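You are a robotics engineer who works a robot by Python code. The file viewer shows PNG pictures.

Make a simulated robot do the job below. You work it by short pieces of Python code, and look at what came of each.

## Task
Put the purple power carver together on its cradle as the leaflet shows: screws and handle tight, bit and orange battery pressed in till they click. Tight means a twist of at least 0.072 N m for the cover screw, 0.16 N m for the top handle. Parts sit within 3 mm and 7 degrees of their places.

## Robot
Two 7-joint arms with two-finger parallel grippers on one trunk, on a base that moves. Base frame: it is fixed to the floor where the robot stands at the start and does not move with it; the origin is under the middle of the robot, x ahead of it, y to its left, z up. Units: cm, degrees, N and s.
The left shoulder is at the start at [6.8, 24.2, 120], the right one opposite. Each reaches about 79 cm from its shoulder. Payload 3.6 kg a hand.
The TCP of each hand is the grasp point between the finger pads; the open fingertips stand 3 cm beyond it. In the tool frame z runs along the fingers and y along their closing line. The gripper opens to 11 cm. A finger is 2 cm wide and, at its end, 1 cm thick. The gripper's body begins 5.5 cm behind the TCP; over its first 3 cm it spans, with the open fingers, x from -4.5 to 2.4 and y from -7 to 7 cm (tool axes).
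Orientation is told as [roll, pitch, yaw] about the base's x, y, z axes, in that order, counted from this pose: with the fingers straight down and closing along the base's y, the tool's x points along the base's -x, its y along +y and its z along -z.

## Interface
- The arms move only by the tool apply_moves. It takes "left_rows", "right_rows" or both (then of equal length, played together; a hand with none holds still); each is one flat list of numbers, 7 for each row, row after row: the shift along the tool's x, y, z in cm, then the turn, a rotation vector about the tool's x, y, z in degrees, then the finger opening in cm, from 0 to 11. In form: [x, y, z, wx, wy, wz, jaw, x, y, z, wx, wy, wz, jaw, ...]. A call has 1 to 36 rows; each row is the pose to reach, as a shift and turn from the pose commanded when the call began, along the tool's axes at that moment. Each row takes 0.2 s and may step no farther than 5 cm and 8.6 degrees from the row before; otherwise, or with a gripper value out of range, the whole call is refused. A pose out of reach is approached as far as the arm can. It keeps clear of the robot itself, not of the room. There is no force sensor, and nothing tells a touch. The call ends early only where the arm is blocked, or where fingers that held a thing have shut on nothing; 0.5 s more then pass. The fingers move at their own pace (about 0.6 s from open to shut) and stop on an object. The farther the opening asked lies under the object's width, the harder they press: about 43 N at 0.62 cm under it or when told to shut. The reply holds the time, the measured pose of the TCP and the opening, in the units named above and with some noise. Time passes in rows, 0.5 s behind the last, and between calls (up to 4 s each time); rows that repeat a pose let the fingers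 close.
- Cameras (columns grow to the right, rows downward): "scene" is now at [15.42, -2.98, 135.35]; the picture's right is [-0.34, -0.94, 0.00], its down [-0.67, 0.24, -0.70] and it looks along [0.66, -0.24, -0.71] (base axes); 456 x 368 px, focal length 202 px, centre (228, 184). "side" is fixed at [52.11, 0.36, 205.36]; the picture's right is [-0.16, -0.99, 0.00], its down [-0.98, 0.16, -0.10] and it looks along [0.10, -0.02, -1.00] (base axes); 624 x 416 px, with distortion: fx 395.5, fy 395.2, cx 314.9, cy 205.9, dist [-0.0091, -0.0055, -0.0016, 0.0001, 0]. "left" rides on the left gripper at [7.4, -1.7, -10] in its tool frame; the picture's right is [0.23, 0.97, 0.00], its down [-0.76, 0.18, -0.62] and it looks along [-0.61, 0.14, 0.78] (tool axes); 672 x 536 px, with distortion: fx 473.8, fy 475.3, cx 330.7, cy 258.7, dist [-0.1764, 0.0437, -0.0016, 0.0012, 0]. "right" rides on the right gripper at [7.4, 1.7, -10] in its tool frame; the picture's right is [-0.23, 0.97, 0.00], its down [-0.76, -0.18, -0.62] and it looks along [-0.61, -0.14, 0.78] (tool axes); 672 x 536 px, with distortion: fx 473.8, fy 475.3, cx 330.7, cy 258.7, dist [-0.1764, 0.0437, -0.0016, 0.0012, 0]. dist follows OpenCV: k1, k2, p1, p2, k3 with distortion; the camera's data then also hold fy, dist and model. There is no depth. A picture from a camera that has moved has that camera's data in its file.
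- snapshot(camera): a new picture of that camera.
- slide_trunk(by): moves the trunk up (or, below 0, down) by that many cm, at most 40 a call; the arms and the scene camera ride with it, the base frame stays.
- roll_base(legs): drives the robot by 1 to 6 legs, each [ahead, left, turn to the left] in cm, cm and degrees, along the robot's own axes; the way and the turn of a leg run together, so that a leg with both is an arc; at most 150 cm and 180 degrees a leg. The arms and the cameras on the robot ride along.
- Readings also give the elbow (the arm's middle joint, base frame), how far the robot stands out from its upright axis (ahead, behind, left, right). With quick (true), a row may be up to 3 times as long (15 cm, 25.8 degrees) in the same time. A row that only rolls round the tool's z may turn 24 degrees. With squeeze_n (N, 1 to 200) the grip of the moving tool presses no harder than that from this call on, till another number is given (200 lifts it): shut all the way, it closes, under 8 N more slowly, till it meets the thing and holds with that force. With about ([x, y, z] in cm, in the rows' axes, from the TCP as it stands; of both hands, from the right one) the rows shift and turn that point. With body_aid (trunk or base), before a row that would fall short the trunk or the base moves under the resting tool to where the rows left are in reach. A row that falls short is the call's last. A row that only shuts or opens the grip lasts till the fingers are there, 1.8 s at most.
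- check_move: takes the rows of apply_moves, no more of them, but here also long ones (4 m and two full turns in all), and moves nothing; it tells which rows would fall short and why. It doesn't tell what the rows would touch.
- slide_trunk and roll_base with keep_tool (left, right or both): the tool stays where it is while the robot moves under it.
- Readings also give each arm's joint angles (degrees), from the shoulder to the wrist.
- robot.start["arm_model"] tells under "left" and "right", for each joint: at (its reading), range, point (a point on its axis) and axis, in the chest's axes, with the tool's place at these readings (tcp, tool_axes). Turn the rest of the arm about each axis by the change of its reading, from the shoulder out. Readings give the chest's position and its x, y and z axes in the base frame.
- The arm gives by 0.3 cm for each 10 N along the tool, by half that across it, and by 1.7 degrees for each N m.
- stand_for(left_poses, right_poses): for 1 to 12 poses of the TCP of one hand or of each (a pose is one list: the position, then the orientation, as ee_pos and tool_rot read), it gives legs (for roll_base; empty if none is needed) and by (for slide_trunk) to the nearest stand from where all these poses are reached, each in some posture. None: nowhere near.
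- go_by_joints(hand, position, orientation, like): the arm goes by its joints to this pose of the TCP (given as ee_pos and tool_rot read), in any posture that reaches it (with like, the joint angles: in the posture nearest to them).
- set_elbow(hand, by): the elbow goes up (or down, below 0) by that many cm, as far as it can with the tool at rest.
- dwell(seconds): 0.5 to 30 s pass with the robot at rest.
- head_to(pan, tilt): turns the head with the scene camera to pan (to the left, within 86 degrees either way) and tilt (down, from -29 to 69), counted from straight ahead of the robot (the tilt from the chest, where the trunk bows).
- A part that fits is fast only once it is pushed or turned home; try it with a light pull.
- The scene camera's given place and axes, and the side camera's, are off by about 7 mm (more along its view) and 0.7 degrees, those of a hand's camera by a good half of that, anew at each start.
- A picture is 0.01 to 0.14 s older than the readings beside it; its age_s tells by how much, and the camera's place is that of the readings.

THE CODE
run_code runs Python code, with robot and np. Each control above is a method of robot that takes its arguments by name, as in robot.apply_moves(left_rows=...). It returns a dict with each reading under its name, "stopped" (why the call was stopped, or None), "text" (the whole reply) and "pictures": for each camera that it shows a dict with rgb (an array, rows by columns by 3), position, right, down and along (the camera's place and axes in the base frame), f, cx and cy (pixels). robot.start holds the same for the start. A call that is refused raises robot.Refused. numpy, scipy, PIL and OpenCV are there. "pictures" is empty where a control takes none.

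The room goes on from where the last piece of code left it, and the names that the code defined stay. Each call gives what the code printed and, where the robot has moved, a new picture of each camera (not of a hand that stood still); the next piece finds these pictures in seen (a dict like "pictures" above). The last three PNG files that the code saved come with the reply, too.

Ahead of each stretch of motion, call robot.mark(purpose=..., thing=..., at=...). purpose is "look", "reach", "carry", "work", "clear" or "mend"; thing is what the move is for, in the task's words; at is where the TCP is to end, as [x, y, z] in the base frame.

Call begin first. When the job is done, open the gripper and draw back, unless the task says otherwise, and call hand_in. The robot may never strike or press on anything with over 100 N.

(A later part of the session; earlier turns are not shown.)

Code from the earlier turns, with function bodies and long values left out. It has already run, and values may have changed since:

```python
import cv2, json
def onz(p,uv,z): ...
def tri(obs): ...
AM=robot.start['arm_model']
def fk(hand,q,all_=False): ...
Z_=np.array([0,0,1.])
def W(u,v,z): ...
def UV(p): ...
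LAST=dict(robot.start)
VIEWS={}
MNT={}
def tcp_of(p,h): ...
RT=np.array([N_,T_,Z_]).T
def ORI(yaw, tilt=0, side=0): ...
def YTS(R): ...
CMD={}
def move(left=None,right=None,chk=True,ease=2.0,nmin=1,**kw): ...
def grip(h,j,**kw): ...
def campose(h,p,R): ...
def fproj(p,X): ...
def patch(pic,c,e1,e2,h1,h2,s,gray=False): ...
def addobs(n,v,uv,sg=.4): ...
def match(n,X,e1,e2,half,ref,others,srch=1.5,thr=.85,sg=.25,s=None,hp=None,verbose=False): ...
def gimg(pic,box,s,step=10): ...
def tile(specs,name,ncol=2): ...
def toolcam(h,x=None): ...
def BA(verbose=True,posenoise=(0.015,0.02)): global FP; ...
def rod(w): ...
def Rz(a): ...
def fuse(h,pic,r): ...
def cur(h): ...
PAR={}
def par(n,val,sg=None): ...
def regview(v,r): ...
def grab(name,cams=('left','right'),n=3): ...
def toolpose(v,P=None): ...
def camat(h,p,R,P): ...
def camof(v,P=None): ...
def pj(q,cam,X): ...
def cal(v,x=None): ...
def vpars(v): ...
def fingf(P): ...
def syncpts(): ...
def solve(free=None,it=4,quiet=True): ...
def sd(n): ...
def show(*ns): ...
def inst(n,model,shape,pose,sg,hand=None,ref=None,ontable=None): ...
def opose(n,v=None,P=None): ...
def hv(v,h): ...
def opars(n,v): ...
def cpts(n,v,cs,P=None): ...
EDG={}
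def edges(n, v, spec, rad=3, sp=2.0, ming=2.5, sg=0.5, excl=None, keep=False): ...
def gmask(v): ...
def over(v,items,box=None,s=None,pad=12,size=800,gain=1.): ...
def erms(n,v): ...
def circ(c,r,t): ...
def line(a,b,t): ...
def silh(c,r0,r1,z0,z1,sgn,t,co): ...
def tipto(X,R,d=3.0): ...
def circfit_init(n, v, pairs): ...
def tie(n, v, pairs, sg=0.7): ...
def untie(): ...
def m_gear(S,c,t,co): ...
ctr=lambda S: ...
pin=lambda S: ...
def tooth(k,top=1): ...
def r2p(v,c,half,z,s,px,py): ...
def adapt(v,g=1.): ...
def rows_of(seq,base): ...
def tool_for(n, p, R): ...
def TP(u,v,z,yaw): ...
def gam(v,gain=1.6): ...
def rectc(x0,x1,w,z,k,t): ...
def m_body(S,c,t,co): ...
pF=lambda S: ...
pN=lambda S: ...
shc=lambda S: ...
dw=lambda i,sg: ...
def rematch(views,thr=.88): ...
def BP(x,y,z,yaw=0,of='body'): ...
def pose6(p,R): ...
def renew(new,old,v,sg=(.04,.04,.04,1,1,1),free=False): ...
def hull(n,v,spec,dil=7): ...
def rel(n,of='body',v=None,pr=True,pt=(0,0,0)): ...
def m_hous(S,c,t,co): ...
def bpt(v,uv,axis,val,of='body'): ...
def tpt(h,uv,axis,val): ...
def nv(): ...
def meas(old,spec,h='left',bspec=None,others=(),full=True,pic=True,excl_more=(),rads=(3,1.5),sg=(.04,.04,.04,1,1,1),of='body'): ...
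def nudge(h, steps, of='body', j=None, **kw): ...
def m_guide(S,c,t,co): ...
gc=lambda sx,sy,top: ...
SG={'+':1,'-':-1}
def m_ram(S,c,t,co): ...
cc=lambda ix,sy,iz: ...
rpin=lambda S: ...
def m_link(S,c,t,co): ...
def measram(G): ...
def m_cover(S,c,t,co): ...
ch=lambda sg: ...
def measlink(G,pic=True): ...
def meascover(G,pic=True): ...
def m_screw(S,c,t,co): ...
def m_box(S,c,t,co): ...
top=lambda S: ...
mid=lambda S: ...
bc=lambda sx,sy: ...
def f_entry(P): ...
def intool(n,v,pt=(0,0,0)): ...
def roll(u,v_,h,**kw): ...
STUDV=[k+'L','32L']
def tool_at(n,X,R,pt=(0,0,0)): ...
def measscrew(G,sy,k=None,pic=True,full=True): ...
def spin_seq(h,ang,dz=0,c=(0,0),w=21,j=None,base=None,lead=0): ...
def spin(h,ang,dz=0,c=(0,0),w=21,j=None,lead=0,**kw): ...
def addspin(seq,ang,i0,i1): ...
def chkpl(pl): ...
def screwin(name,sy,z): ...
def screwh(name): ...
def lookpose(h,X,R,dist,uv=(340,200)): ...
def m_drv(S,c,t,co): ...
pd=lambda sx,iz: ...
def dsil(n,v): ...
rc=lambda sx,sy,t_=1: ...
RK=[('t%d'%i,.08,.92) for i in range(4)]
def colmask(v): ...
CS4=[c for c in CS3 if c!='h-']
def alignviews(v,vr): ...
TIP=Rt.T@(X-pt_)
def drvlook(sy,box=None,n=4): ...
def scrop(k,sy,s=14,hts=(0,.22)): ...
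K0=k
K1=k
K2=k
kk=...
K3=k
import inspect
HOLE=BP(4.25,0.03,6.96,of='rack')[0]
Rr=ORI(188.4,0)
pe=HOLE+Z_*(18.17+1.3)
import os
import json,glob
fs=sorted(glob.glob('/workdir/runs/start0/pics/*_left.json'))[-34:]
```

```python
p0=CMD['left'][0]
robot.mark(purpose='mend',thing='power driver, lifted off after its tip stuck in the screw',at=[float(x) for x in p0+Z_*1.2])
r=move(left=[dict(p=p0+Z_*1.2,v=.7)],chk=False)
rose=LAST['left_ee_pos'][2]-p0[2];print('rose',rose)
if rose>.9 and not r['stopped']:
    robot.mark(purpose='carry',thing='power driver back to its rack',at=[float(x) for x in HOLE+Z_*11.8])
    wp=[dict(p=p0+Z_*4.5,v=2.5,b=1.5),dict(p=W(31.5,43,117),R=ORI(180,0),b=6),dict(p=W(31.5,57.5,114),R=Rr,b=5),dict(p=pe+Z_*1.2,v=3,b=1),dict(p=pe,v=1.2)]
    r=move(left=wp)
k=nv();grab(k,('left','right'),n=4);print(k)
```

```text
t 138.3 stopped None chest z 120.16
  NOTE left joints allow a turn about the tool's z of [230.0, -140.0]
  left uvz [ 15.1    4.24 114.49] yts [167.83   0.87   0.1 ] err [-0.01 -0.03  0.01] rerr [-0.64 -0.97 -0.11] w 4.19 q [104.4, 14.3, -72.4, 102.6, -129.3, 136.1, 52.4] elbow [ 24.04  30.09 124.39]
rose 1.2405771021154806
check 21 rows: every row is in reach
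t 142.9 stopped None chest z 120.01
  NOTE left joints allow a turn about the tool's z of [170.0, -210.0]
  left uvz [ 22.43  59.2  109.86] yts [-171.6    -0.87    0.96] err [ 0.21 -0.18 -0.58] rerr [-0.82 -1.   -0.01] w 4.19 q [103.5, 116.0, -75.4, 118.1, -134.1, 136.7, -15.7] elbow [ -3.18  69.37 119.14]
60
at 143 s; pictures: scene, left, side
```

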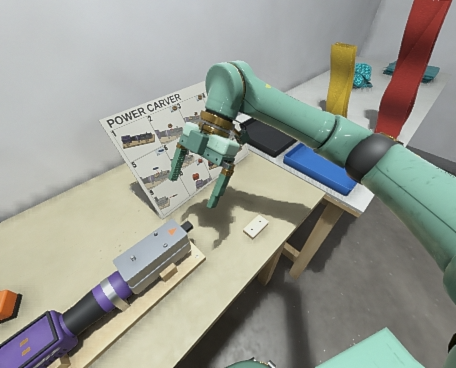

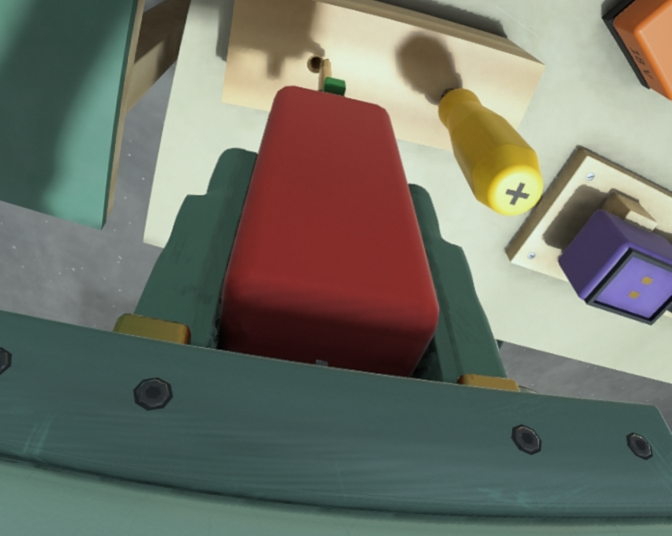

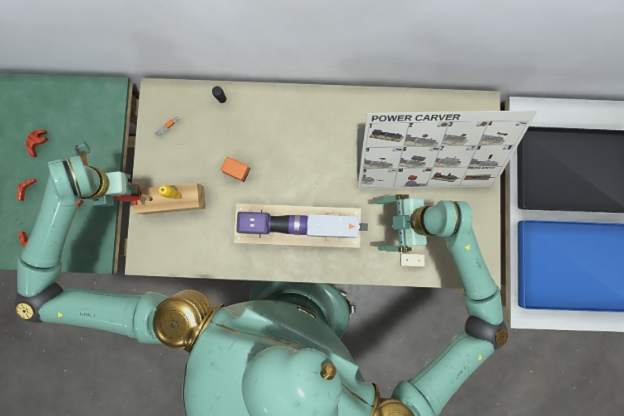

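```python
v='60L';rematch([v]);print(RK)
for rad in(3,1.5):
    edges('rack',v,EDG[('rack','52L')][3],rad=rad,excl=colmask(v));solve(['dv_'+v])
print(PAR['dv_'+v]);adapt(v);CMD['left']=toolpose(v)
p,R=toolpose(v);tip=p+R@np.array(TIP);print('tool',UV(p),YTS(R),'tip-hole',RT.T@(tip-HOLE))
im=over(v,['rack'],(200,0,560,150),size=1500)
im2=np.array(gimg(VIEWS[v]['rgb'],(290,40,360,100),10))
for X_ in(tip,HOLE):
    u=(fproj(cal(v),X_)[0]-[290,40]+.5)*10-.5;cv2.circle(im2,(int(u[0]),int(u[1])),4,(0,255,0),-1)
tile([im,im2],'s60.png',1)
```

```text
[('t0', 0.08, 0.92), ('t1', 0.08, 0.92), ('t2', 0.08, 0.92), ('t3', 0.08, 0.92)]
[ 0.05  0.06 -0.04  0.01 -0.03 -0.18]
tool [ 22.47  59.27 109.82] [-171.78   -0.9     0.95] tip-hole [ 0.57 -0.38  0.68]
at 143 s; pictures: s60.png
```

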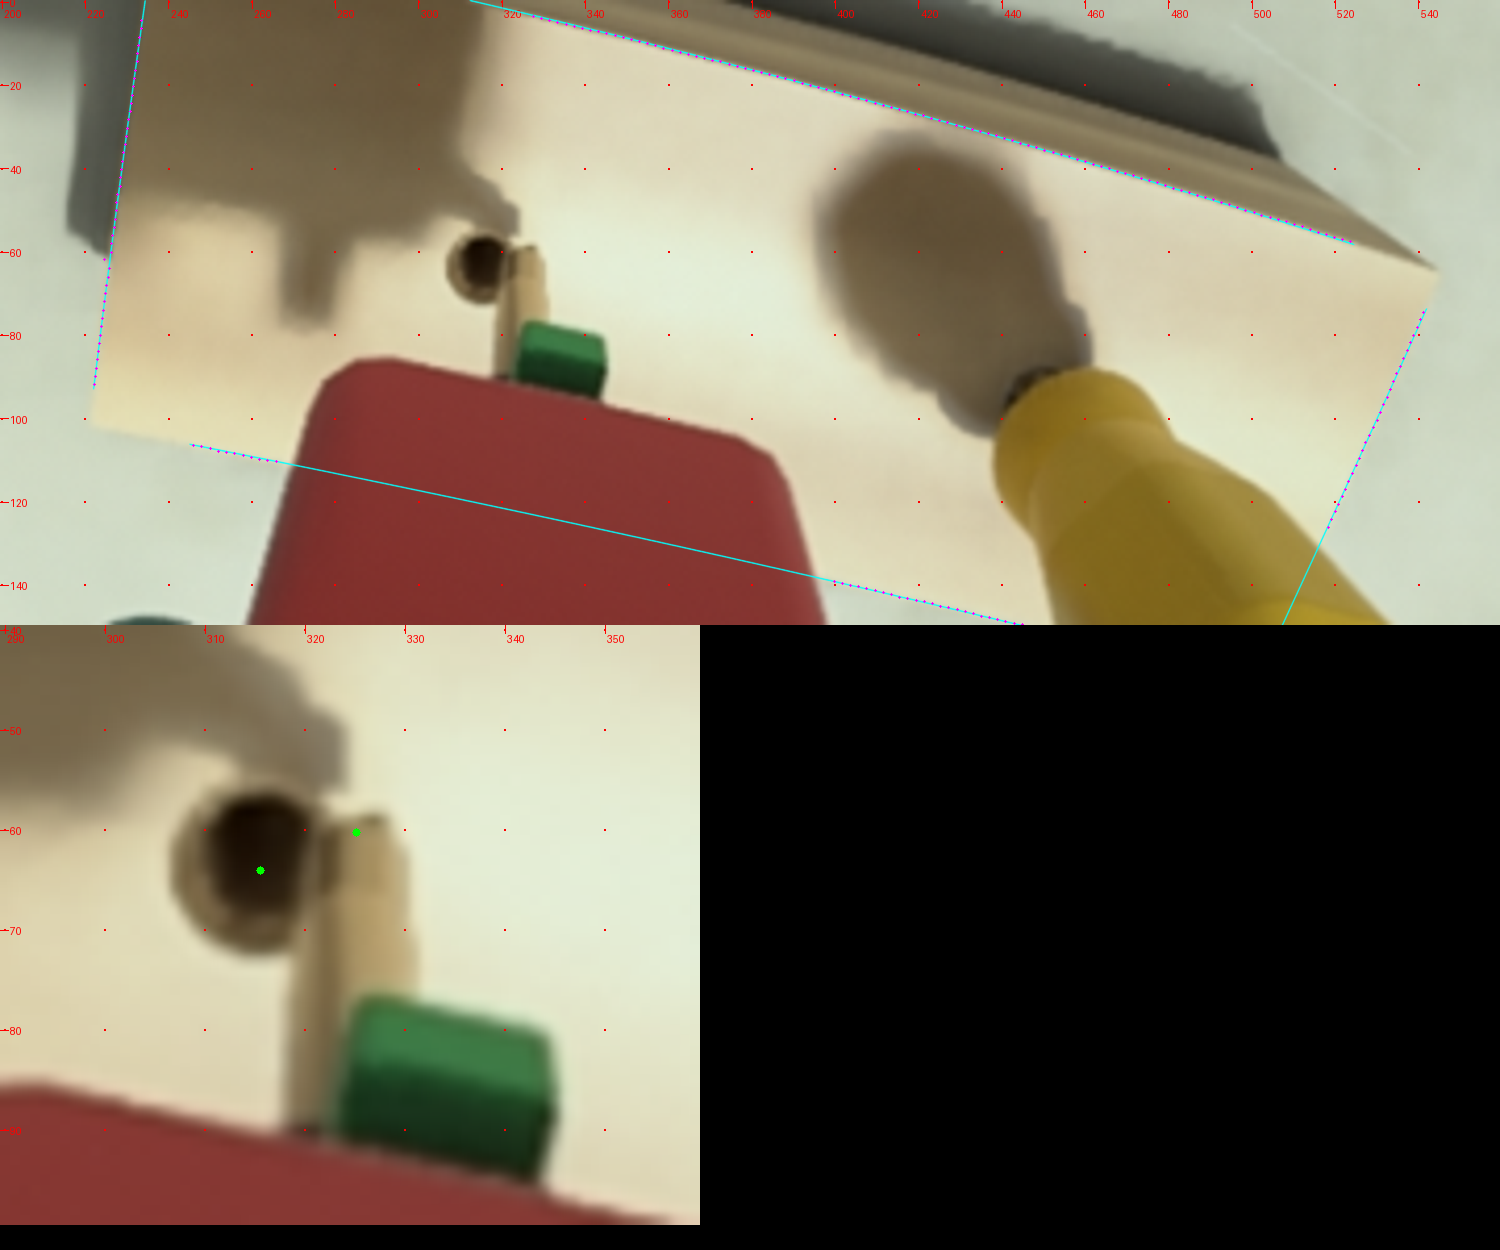

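```python
H0=HOLE.copy();H0[2]=0
r=move(left=[dict(p=H0+Z_*109.65,R=Rr,v=.2,b=.05),dict(p=H0+Z_*108.3,v=.6)],chk=False)
p,R=cur('left');print('tip-hole',RT.T@(p+R@np.array(TIP)-HOLE))
if p[2]<108.5 and not r['stopped']:
    r=move(left=[dict(p=H0+Z_*103.3,v=2,b=0),dict(p=H0+Z_*102.78,v=.6)],chk=False)
k=nv();grab(k,('left','right'),n=2);print(k)
tile([('51L',(0,0,672,400),1),(k+'L',(0,0,672,400),1)],'s61.png')
```

```text
t 144.4 stopped None chest z 120.01
  NOTE left joints allow a turn about the tool's z of [170.0, -210.0]
  left uvz [ 22.1   59.38 108.32] yts [-171.52    0.04    0.11] err [-0.12  0.01  0.02] rerr [-0.12  0.03  0.08] w 4.19 q [103.5, 116.9, -78.3, 119.0, -133.9, 134.3, -14.3] elbow [ -3.56  69.64 119.15]
tip-hole [-0.13 -0.04 -0.82]
t 145.9 stopped None chest z 120.01
  NOTE left joints allow a turn about the tool's z of [170.0, -200.0]
  left uvz [ 22.19  59.41 102.78] yts [-171.55    0.01    0.03] err [-0.04  0.03 -0.  ] rerr [-0.03  0.    0.05] w 4.19 q [107.2, 118.9, -91.3, 120.7, -132.3, 121.7, -7.1] elbow [ -4.34  69.26 117.69]
61
at 146 s; pictures: scene, left, side, s61.png
```

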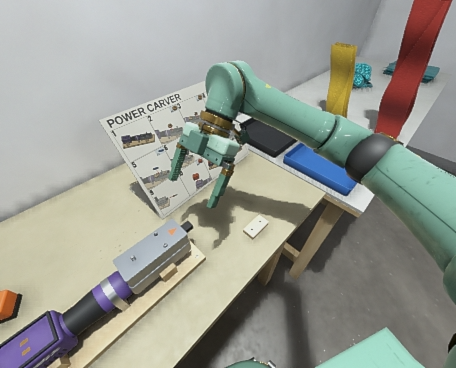

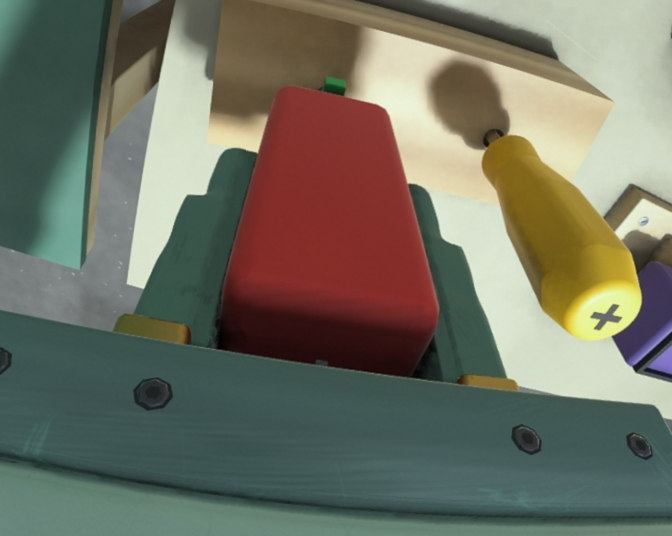

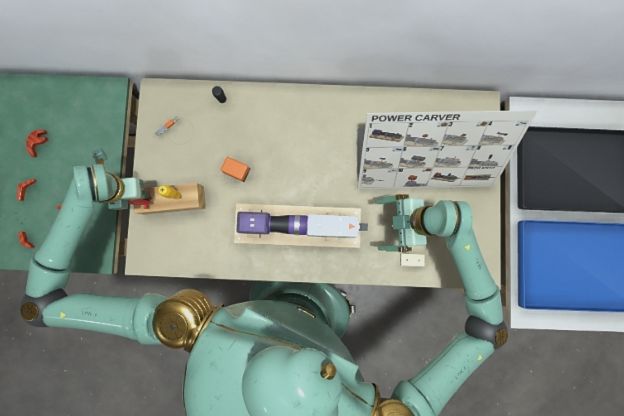

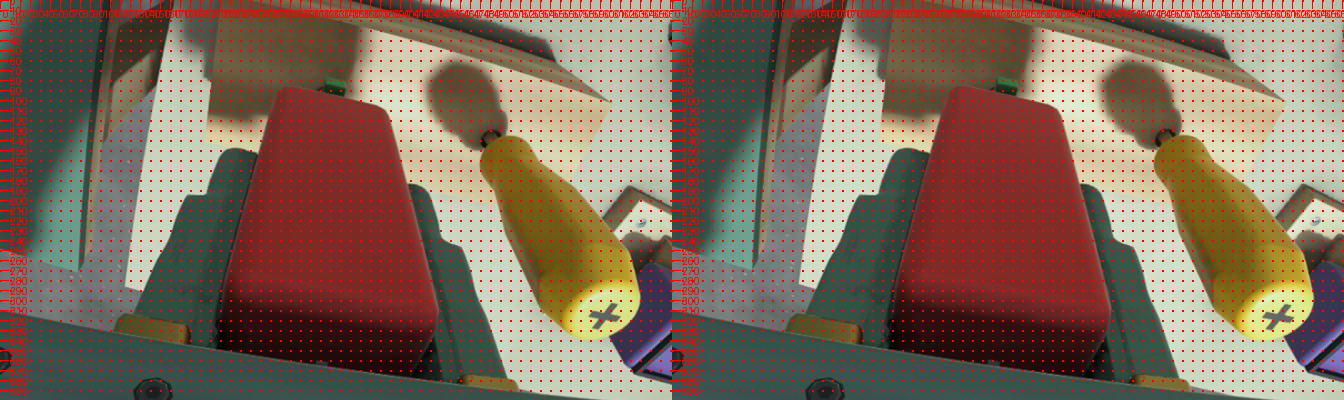

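```python
k=nv();grab(k,('side','right'),n=6);print(k)
def sees(X,m=15):
    out=[]
    for v,q in VIEWS.items():
        try: c=cal(v)
        except Exception: continue
        d=(X-np.array(c['position']))@np.array(c['along'])
        if d<5 or d/np.linalg.norm(X-np.array(c['position']))<.6: continue
        u=fproj(c,X)[0];H_,W_=q['rgb'].shape[:2]
        if m<u[0]<W_-m and m<u[1]<H_-m and not(q['cam'] in MNT and gmask(v)[int(u[1]),int(u[0])]): out.append((v,round(d,1),u))
    return out
def crop(v,X,half,size=480,g=1.):
    c=cal(v);u=fproj(c,X)[0];d=(X-np.array(c['position']))@np.array(c['along']);h=max(8,int(half*VIEWS[v]['f']/d))
    box=(int(u[0])-h,int(u[1])-h,int(u[0])+h,int(u[1])+h);im=gimg(gam(v,g),box,size/(2*h),10 if h<45 else 20 if h<100 else 50)
    im=np.array(im);cv2.putText(im,v,(30,size-10),0,.7,(0,255,0),2);return im
XH=W(56.3,42,87.5);XB=W(47.4,57.6,84.5)
sh=sees(XH);sb=sees(XB);print([(a,b) for a,b,c in sh]);print([(a,b) for a,b,c in sb])
tile([crop(v,XH,6,g=1.8) for v,_,_ in sorted(sh,key=lambda t:t[1])[:6]]+[crop(k+'side',XH,6,g=1.8),crop(k+'R',XH,6,g=1.8)],'s62.png',4)
```

```text
62
[('0side', np.float64(121.3)), ('1L', np.float64(56.9)), ('2L', np.float64(28.2)), ('58side', np.float64(121.3)), ('62side', np.float64(121.3))]
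[('0side', np.float64(123.5)), ('5L', np.float64(60.8)), ('36L', np.float64(36.0)), ('58side', np.float64(123.5)), ('62side', np.float64(123.5))]
at 146 s; pictures: s62.png
```

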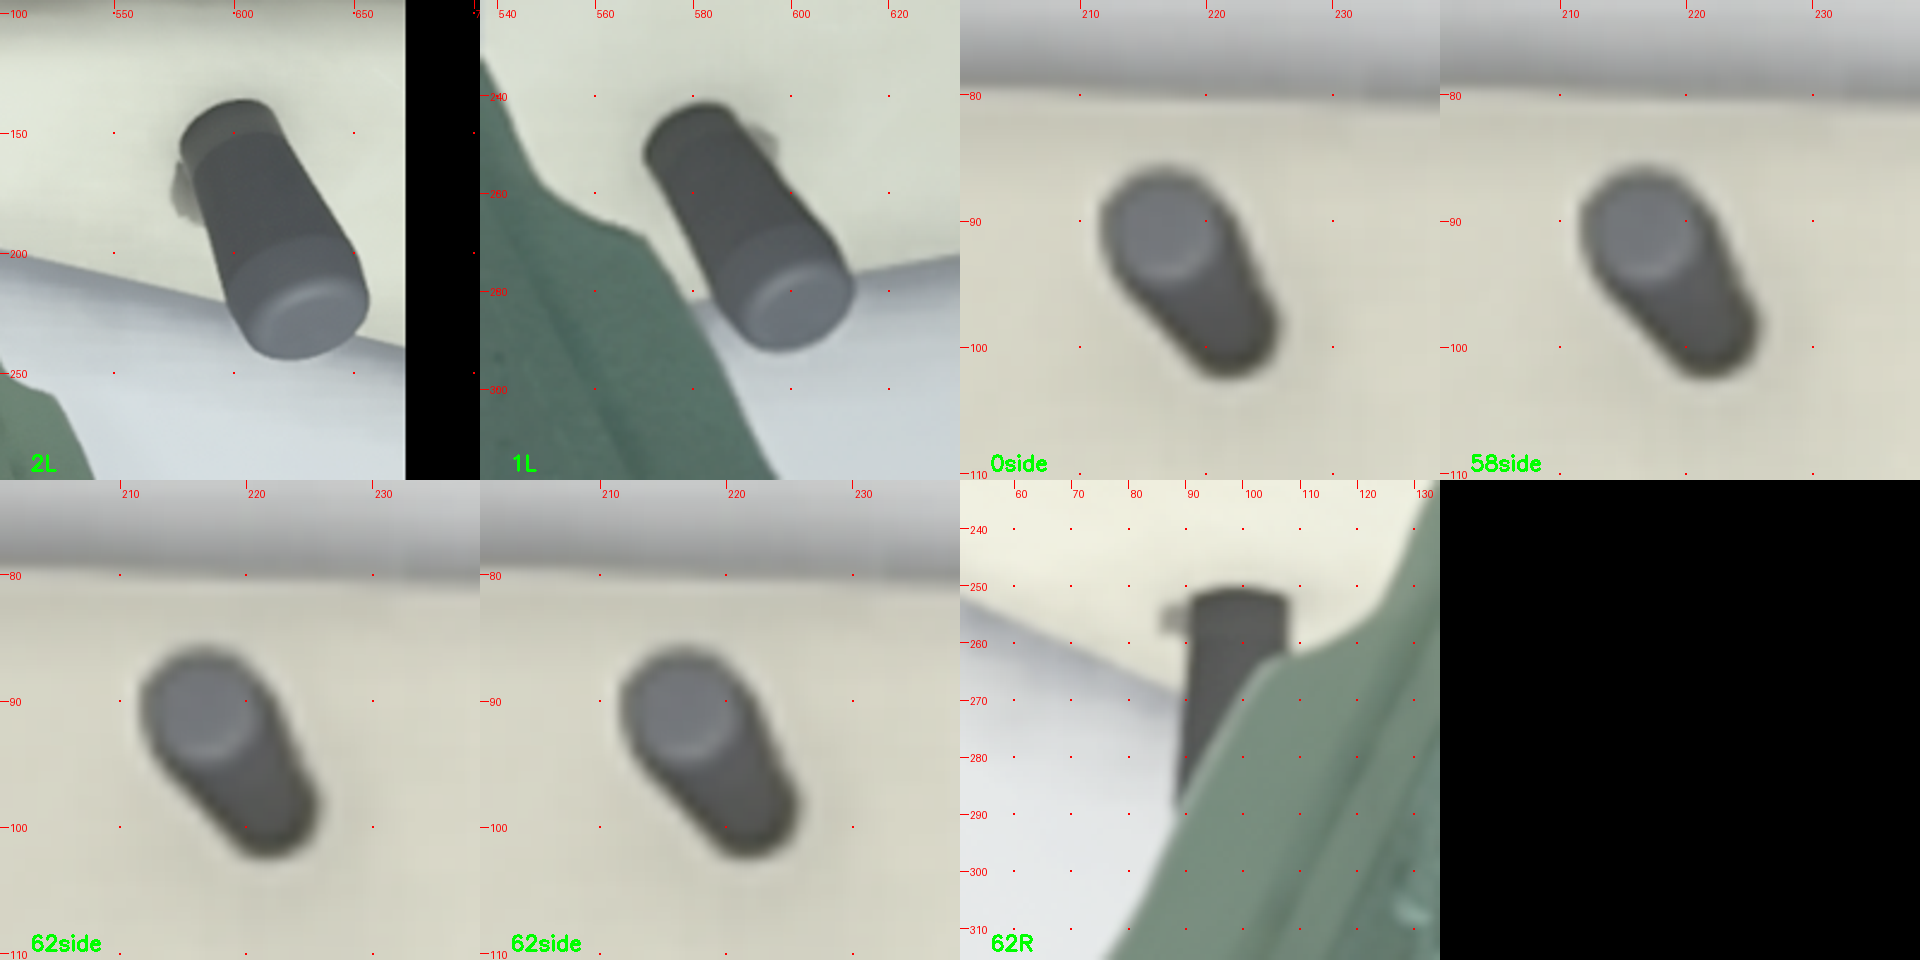

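```python
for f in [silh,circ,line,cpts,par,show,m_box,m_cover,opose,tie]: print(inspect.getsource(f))
print(SG)
def m_handle(S,c,t,co):
    r0,z1,r1,z2,r2,z3,r3,H=S
    a=np.arctan2(co[1],co[0])/2/np.pi
    if c=='bot': return circ((0,0,0),r0,a+(t-.5)*.46)
    if c=='z1': return circ((0,0,z1),r0,a+(t-.5)*.4)
    if c=='z2': return circ((0,0,z2),r1,a+(t-.5)*.4)
    if c=='far': return circ((0,0,H-.06),r3+.1,a+.5+(t-.5)*.3)
    if c=='top': return circ((0,0,H),r3,t)
    if c[0]=='a': return silh((0,0),r0,r0,0,z1,SG[c[1]],t,co)
    if c[0]=='b': return silh((0,0),r0,r1,z1,z2,SG[c[1]],t,co)
    if c[0]=='c': return silh((0,0),r1,r2,z2,z3,SG[c[1]],t,co)
par('s_handle',[1.25,1.,1.6,4.8,1.5,6.2,1.25,6.5],[.3,.5,.3,1,.3,1,.3,1])
top=tri([(cal('2L'),(630,227)),(cal('1L'),(601.5,283.3)),(cal('62side'),(216.7,90.5))]) if False else None
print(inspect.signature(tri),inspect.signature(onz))
inst('handle',m_handle,'s_handle',[56.3,42,84.02,0],[1,1,1,1e-5,1e-5,1e-5],ontable=0)
HS=['bot','z1','z2','far']+[a+b for a in'abc' for b in SG]
tile([over(v,[('handle',HS)],size=500,gain=1.8) for v in('2L','1L','62side','62R')],'s62b.png',4)
```

```text
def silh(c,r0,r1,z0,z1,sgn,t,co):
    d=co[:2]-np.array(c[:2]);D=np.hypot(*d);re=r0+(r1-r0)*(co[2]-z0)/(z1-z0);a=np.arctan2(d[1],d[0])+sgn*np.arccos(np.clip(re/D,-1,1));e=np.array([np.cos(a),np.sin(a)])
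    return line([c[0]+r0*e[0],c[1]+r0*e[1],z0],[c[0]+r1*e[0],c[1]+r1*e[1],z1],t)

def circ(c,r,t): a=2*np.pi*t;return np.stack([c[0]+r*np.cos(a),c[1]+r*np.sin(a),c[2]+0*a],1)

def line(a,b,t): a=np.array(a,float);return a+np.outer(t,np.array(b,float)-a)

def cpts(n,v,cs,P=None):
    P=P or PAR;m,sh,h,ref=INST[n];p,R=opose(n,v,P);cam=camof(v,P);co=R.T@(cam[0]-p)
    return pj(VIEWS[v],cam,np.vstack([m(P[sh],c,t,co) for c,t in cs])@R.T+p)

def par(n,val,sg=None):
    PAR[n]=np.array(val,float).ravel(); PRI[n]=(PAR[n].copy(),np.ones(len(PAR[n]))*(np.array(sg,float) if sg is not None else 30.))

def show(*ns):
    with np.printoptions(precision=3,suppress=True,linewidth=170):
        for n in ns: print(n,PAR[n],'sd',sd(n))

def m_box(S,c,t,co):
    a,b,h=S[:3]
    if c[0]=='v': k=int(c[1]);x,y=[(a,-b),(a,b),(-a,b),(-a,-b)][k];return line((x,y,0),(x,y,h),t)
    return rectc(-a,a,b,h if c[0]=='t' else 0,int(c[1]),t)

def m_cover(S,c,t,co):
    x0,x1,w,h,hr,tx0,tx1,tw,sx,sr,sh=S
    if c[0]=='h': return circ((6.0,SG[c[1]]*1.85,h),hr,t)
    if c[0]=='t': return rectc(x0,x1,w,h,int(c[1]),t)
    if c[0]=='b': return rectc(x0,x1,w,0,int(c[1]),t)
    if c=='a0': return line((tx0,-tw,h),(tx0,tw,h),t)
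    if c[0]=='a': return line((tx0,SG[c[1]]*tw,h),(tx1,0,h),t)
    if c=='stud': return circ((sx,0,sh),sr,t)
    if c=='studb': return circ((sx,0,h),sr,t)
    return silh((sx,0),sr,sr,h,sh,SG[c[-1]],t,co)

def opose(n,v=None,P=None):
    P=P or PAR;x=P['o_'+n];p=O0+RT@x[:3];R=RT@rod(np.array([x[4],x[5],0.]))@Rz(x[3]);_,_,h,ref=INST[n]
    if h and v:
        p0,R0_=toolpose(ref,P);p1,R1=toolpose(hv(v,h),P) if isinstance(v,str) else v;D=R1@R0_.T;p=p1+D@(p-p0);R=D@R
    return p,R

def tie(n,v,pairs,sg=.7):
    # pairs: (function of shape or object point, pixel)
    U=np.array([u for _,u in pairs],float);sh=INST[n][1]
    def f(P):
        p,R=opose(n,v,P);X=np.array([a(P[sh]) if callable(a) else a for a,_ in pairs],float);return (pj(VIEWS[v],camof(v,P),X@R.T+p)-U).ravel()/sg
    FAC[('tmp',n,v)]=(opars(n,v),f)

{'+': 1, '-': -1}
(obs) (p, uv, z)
at 146 s; pictures: s62b.png
```

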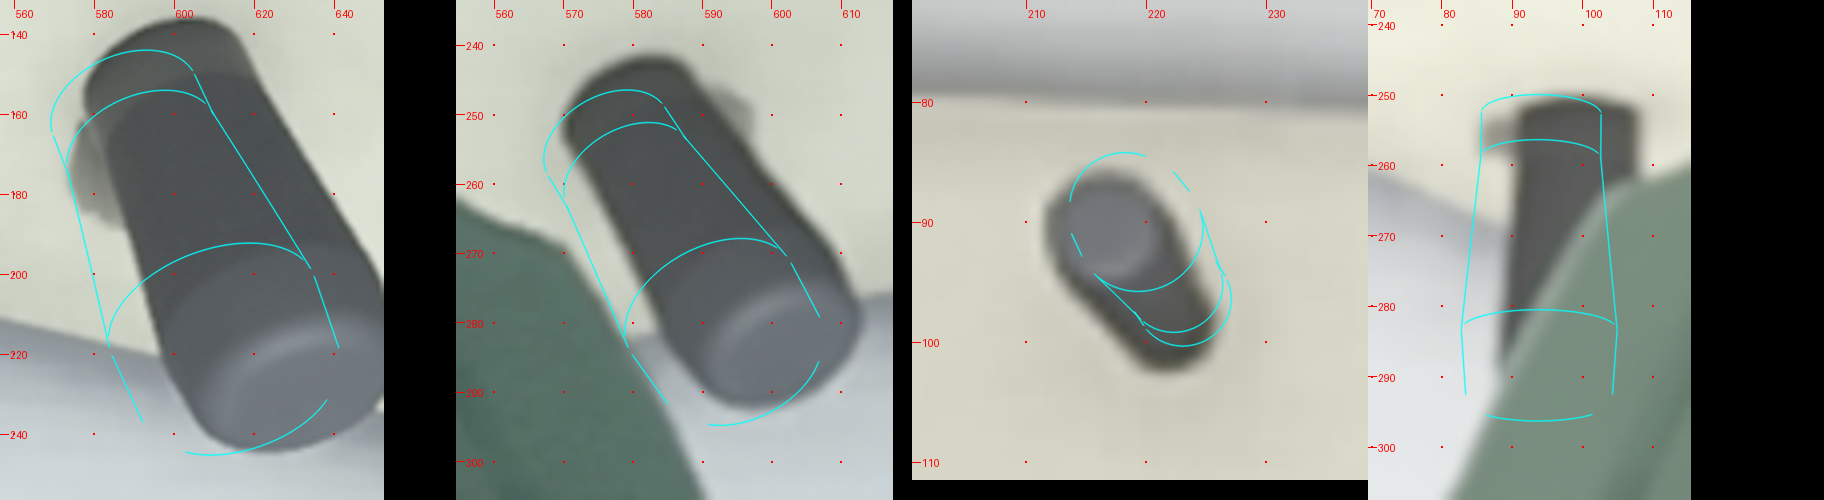

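```python
PAR['o_handle'][:2]=[55.7,42.35]
rematch(['62R']);
for rad in(2.5,1.3): edges('coverS','62R',CS4,rad=rad,excl=colmask('62R'));solve(['dv_62R'])
for rad in(4,2.5,1.5):
    for v in('2L','1L'): edges('handle',v,HS,rad=rad,ming=1.)
    edges('handle','62side',['bot','far','b+','b-'],rad=min(rad,2));edges('handle','62R',['bot','a+','a-'],rad=min(rad,2))
    solve(['o_handle','s_handle'])
show('o_handle','s_handle','s_cover')
rel('coverS')
XS=BP(0,0,3.9)[0];ss=[s for s in sees(XS) if s[0][-1] in'LR' and int(s[0][:-1])>=28];print([(a,b) for a,b,c in sorted(ss,key=lambda t:t[1])])
tile([over(v,['handle'],size=480,gain=1.8) for v in('2L','1L','62side','62R')]+[crop(v,XS,1.3) for v,_,_ in sorted(ss,key=lambda t:t[1])[::3][:12]],'s62c.png',4)
print(STUDV)
```

```text
tab0 ['62R'] tab1 ['62R'] tab2 ['62R'] tab4 ['62R'] tab5 ['62R'] tab6 ['62R'] tab7 ['62R'] 
o_handle [55.603 42.349 84.     0.     0.     0.   ] sd [0.01  0.012 0.009 0.    0.    0.   ]
s_handle [1.366 1.343 1.653 5.05  1.619 6.276 1.28  6.918] sd [0.006 0.014 0.008 0.035 0.047 0.989 0.059 0.046]
s_cover [-3.185 10.988  2.887  3.383  0.295  8.305 10.181  0.881  0.     0.4    4.3  ] sd None
coverS in body xyz,yaw,rx,ry [ 0.015 -0.05  -0.035 -0.017 -0.022  0.028] sd [0. 0. 0. 0. 0. 0.]
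[('41R', np.float64(14.1)), ('40R', np.float64(14.3)), ('39R', np.float64(14.5)), ('38R', np.float64(14.8)), ('30L', np.float64(14.9)), ('37R', np.float64(15.2)), ('29L', np.float64(16.1)), ('42R', np.float64(16.1)), ('43R', np.float64(16.1)), ('36R', np.float64(16.2)), ('48R', np.float64(16.5)), ('47R', np.float64(17.1)), ('28L', np.float64(17.2)), ('46R', np.float64(17.9)), ('35L', np.float64(18.3)), ('32L', np.float64(19.8)), ('57L', np.float64(24.9)), ('58L', np.float64(24.9)), ('59L', np.float64(24.9)), ('56L', np.float64(25.8)), ('55L', np.float64(27.4)), ('54L', np.float64(27.7)), ('53L', np.float64(29.0)), ('50R', np.float64(32.1)), ('52R', np.float64(32.1)), ('54R', np.float64(32.1)), ('55R', np.float64(32.1)), ('60R', np.float64(32.1)), ('61R', np.float64(32.1)), ('62R', np.float64(32.1)), ('53R', np.float64(32.2)), ('56R', np.float64(32.2)), ('57R', np.float64(32.2)), ('58R', np.float64(32.2)), ('59R', np.float64(32.2))]
['35L', '32L']
at 146 s; pictures: s62c.png
```

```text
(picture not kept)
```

```python
def m_stud(S,c,t,co):
    rt,rs,h=S;a=np.arctan2(co[1],co[0])/2/np.pi
    if c=='top': return circ((0,0,0),rt,t)
    if c=='bot': return circ((0,0,-h),rs,a+(t-.5)*.45)
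    return silh((0,0),rs,rs,-h,-.1,SG[c[1]],t,co)
par('s_stud',[.3,.38,1.],[.1,.1,.3])
X_=tri([(cal('41R'),(520.7,157.4)),(cal('54L'),(224.3,96.4)),(cal('36R'),(509,117.1))]);print(X_)
X_=X_[0] if isinstance(X_,tuple) else X_
inst('stud',m_stud,'s_stud',list(UV(X_))+[0],[1,1,1,1e-5,1e-5,1e-5]);SS=['top','bot','s+','s-']
SV=['41R','38R','36R','48R','47R','46R','54L','55L','53L']
for rad in(2.5,1.5):
    for v in SV: edges('stud',v,SS,rad=rad)
    for v in('59L','32L'): edges('stud',v,SS[1:],rad=rad)
    solve(['o_stud','s_stud'])
show('o_stud','s_stud');rel('stud')
tile([over(v,['stud'],size=320) for v in SV+['59L','32L']],'s62d.png',6)
print([ (n,np.round(UV(PAR[n]),1)) for n in PAR if n.startswith('p_tab') or n.startswith('tab') and len(PAR[n])==3])
C=np.array(LAST['chest axes']).T
for h in('left','right'):
    am=robot.start['arm_model'][h];print(h,[(k_,) for k_ in am][:8])
```

```text
(array([57.44, -1.25, 95.95]), [0.31, 0.15, 0.17])
o_stud [16.754 10.101 96.001  0.     0.     0.   ] sd [0.003 0.003 0.007 0.    0.    0.   ]
s_stud [0.337 0.327 1.135] sd [0.002 0.002 0.008]
stud in body xyz,yaw,rx,ry [ 0.07  -0.024  4.485 89.706 -0.     0.   ] sd [0.003 0.003 0.007 0.    0.    0.   ]
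[('p_tab0', array([32.2, 15.6, 84. ])), ('p_tab1', array([30. , 11.3, 84. ])), ('p_tab2', array([28.6, 11.9, 84. ])), ('p_tab3', array([25.9, 11.9, 84. ])), ('p_tab4', array([30.8,  6.5, 84. ])), ('p_tab5', array([33.2,  8.8, 84. ])), ('p_tab6', array([26.7,  5.5, 84. ])), ('p_tab7', array([32.2, 11.1, 84. ]))]
left [('at',), ('range',), ('point',), ('axis',), ('slides',), ('tcp',), ('tool_axes',)]
right [('at',), ('range',), ('point',), ('axis',), ('slides',), ('tcp',), ('tool_axes',)]
at 146 s; pictures: s62d.png
```

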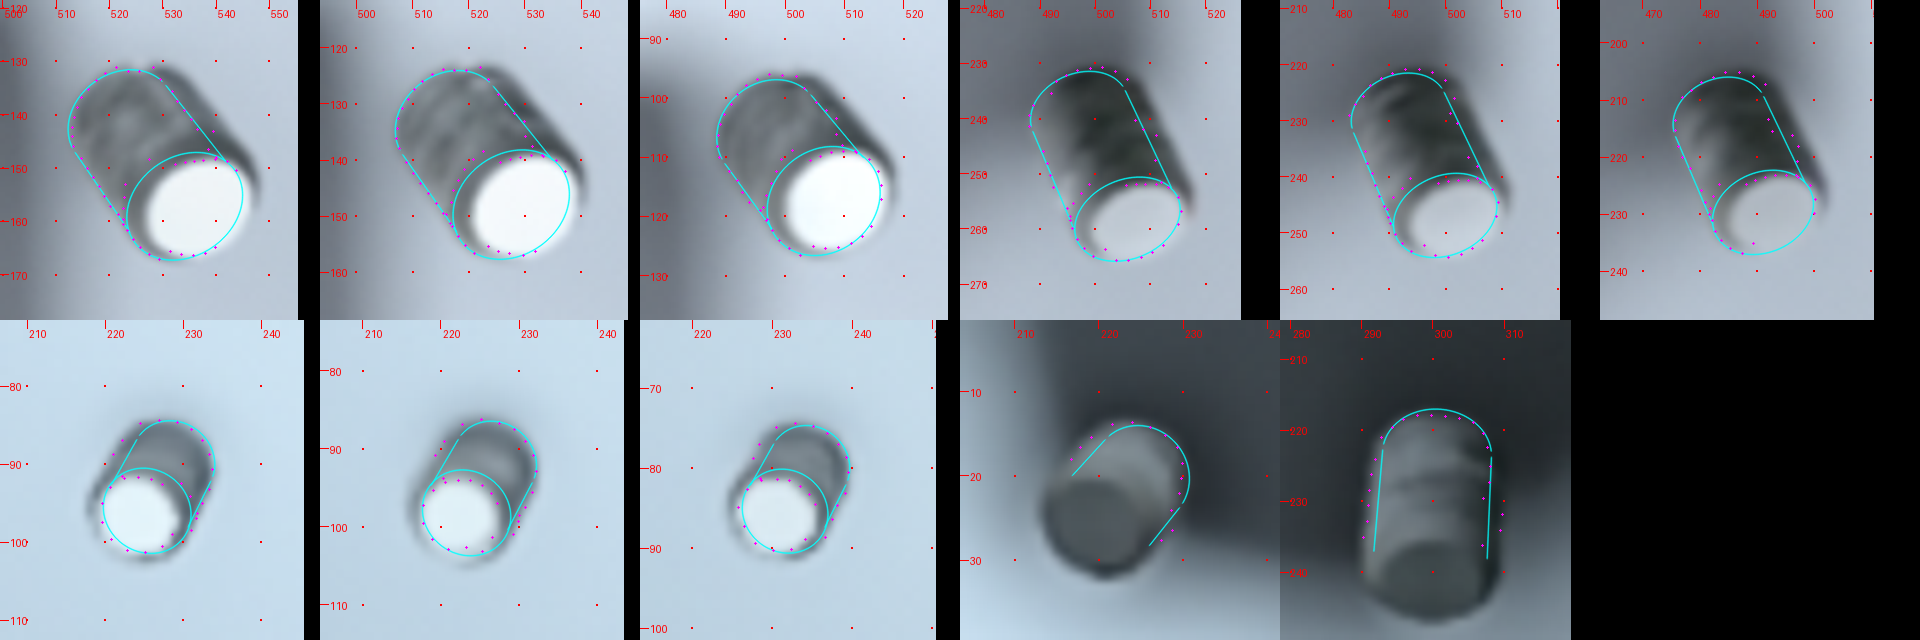

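```python
PAR['s_stud'][:]=[.29,.39,1.17];PAR['o_stud'][:3]=UV(BP(0.015,-.05,4.53)[0])
for rad in(1.5,1.):
    for v in SV: edges('stud',v,SS,rad=rad)
    for v in('59L','32L'): edges('stud',v,SS[1:],rad=rad)
    solve(['o_stud','s_stud'])
show('o_stud','s_stud');rel('stud');print(UV(opose('body')[0]),PAR['o_body'])
tile([over(v,['stud'],size=320) for v in SV[:7:2]+['59L','32L']],'s62e.png',6)
C=np.array(LAST['chest axes']).T;cp=np.array(LAST['chest position'])
for h in('left','right'):
    T,A,pts=fk(h,LAST[h+'_joint angles'],True);print(h,[np.round(UV(C@p+cp),1) for p in pts],AM[h]['range'])
print('chest',UV(cp))
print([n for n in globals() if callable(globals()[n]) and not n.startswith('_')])
# table's far edge & wall
c=cal('62side')
for uv in[(160,78.2),(220,80.2),(300,83.2)]: print(UV(onz(c,uv,84.02)))
```

```text
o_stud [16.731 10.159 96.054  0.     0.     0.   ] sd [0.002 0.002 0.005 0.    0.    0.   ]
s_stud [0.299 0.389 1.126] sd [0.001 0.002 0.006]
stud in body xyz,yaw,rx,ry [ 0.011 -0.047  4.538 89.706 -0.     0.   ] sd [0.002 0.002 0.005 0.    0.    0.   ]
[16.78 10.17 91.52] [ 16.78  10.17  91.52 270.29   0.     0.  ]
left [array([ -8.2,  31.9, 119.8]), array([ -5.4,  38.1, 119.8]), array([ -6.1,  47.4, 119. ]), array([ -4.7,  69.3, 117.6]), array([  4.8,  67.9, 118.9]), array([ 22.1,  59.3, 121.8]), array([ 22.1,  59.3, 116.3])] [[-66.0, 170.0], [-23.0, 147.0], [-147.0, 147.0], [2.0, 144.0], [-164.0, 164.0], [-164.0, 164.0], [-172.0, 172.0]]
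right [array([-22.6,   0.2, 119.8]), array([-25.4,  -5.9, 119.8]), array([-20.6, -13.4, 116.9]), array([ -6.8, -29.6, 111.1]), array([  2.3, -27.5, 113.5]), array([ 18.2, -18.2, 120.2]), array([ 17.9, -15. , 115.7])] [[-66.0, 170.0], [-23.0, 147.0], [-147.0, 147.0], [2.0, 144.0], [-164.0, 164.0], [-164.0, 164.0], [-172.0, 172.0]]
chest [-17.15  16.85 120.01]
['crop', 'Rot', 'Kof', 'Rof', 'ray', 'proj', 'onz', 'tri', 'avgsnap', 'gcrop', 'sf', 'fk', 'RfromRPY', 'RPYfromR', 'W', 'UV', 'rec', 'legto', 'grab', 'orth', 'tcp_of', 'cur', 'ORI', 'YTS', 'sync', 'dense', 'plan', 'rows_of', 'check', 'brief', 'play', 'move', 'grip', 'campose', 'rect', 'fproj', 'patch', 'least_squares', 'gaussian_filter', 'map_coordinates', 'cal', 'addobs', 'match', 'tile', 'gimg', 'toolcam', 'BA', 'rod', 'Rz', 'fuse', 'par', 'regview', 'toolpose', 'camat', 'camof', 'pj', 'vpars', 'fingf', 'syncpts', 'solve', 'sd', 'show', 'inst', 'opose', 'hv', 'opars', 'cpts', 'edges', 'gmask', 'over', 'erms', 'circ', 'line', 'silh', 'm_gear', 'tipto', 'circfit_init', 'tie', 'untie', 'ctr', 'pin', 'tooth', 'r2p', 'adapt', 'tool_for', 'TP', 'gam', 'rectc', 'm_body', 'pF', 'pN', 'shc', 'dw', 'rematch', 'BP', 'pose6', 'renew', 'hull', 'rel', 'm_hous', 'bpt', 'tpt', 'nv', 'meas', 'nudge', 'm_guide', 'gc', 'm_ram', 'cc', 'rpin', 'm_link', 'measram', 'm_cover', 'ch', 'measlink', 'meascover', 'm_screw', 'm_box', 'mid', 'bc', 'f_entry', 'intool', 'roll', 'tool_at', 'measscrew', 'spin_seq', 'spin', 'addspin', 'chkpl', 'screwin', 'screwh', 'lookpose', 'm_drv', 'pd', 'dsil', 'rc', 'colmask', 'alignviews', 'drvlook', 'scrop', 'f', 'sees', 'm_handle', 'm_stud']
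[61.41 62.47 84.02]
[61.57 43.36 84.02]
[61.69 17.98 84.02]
at 146 s; pictures: s62e.png
```

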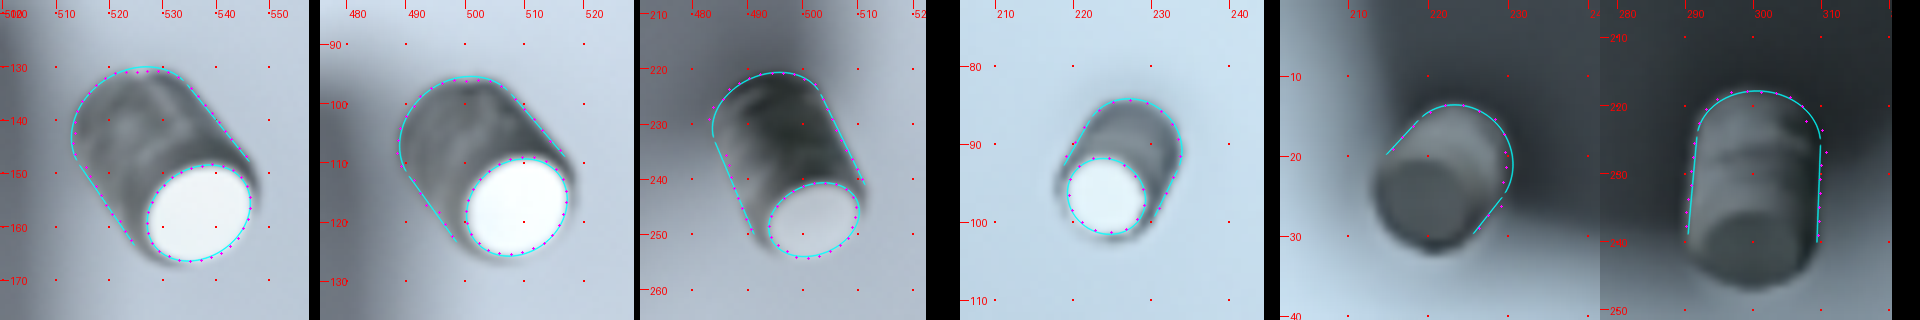

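```python
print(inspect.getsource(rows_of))
def chkp(h,poses,sh=(0,0),j=6):
    s=RT@np.array([sh[0],sh[1],0.]);seq=[(p-s,R,j) for p,R in poses]
    return robot.check_move(**{h+'_rows':rows_of(seq,CMD[h])})['text']
up=(W(24,59,111),ORI(188))
for sh in[(0,0),(4.6,0),(4.6,8),(6,9)]:
    print('== shift',sh)
    a=[up,(W(40,55,108),ORI(100)),(W(53,43,100),ORI(0)),(W(55.6,42.35,96),ORI(0)),(W(55.6,42.35,90.5),ORI(0))]
    print('handle',chkp('left',a,sh))
    b=[up,(W(35,40,108),ORI(188)),(W(25,20,106),ORI(220))]+[(W(16.73,10.16,102),ORI(y)) for y in(260,220,180,140,100,60,30,10,-10,-30,-60)]
    print('stud',chkp('left',b,sh))
    for y in(90,270):
        print('chuck',y,chkp('left',[up,(W(35,40,108),ORI(188)),(W(25,10,106),ORI(y)),(W(16.75,-9.5,95.3),ORI(y)),(W(16.75,-5,95.3),ORI(y))],sh))
        print('seat',y,chkp('left',[up,(W(33.4,35.8,104),ORI(y-23)),(W(33.4,35.8,88.5),ORI(y-23)),(W(30,35,101),ORI(y)),(W(16.8,29,101),ORI(y)),(W(16.8,29,97.5),ORI(y))],sh))
tile([('0side',(100,40,260,130),6),('62side',(460,60,560,150),6),('0scene',(0,0,456,368),2),('58scene',(0,0,456,368),2)],'s62f.png')
```

```text
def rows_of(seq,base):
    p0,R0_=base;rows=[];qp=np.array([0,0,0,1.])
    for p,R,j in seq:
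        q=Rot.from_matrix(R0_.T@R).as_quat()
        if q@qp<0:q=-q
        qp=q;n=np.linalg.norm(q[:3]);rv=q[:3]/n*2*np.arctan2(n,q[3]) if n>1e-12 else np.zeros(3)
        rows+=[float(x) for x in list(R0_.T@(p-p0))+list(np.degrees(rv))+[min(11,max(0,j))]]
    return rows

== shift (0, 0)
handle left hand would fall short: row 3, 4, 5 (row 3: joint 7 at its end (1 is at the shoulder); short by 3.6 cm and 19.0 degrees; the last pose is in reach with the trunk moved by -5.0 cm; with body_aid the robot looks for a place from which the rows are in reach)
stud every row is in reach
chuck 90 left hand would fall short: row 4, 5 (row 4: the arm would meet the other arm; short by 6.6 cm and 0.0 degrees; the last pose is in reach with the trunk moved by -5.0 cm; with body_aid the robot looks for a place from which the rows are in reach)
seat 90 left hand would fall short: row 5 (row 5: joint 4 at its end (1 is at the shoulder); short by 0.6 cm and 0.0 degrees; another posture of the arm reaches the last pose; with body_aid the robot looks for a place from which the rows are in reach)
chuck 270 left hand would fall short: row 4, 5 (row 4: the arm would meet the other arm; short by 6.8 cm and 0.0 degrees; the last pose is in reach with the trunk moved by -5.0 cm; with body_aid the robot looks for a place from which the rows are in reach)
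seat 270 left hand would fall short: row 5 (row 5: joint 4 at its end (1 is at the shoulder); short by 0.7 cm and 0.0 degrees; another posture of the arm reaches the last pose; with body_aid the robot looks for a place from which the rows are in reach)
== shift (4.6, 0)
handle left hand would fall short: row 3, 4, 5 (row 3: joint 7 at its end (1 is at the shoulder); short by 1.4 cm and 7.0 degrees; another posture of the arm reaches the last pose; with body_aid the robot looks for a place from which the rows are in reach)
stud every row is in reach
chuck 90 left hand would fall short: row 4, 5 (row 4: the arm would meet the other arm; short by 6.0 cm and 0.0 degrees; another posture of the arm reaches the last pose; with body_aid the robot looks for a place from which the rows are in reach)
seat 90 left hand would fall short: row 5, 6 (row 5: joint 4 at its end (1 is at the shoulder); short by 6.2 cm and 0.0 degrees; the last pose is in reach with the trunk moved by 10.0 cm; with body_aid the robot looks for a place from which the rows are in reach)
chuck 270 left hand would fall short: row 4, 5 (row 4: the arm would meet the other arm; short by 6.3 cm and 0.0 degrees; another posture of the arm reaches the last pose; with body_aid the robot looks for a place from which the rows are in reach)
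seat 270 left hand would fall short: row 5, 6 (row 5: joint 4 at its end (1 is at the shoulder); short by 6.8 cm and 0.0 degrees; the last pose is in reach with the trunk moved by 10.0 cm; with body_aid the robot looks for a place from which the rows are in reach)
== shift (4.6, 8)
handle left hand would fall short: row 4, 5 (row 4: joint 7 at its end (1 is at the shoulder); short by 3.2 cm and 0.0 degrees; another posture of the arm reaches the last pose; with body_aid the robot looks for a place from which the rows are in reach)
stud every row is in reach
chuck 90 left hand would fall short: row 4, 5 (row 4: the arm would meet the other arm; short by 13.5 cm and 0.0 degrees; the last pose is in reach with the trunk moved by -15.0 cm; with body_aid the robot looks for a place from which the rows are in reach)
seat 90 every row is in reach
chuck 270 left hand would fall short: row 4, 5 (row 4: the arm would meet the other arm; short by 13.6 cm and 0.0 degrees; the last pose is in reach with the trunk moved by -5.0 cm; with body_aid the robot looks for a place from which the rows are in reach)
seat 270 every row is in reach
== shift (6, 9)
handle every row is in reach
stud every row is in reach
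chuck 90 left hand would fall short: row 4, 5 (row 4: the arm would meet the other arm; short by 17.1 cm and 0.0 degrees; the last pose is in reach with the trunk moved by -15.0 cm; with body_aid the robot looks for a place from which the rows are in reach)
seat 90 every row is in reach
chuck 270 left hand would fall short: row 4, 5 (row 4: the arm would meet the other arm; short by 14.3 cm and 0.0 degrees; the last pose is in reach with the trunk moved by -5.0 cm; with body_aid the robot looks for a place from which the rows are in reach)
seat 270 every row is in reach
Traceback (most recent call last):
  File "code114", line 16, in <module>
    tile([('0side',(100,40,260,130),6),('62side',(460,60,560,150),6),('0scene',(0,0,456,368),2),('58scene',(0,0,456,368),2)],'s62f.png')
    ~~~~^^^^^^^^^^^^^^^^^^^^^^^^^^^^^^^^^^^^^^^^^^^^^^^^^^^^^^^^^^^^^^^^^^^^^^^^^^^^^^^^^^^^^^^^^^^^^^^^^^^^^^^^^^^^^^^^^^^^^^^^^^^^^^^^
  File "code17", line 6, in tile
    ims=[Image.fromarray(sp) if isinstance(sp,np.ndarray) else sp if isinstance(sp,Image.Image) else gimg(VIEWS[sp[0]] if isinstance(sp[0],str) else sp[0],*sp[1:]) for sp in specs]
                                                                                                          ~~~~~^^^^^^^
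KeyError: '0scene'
at 146 s; pictures: scene, side
```

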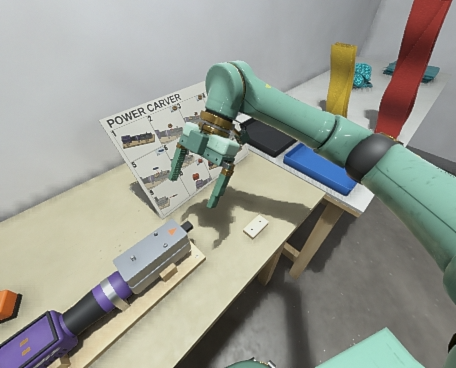

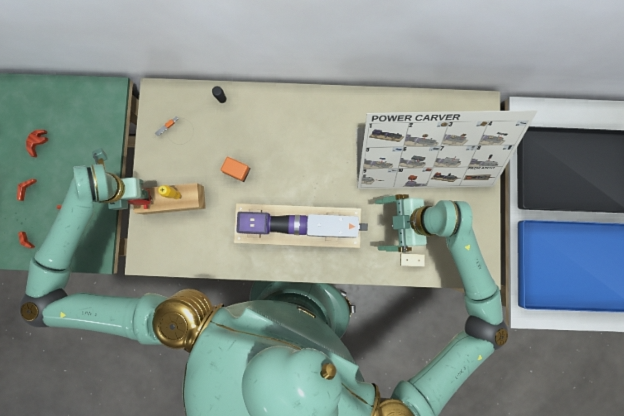

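```python
print([v for v in VIEWS if 'scene' in v], list(robot.start['pictures']))
tile([('0side',(100,40,260,130),5),('62side',(460,60,560,150),6),(robot.start['pictures']['scene']['rgb'],(0,0,456,368),1.7),crop('36L',XB,6,640,1.),crop('5L',XB,6,640),crop('62R',XB,6,640)],'s62f.png',3)
```

```text
['1scene', '58scene'] ['scene', 'right', 'left', 'side']
at 146 s; pictures: none, as the robot has not moved
```

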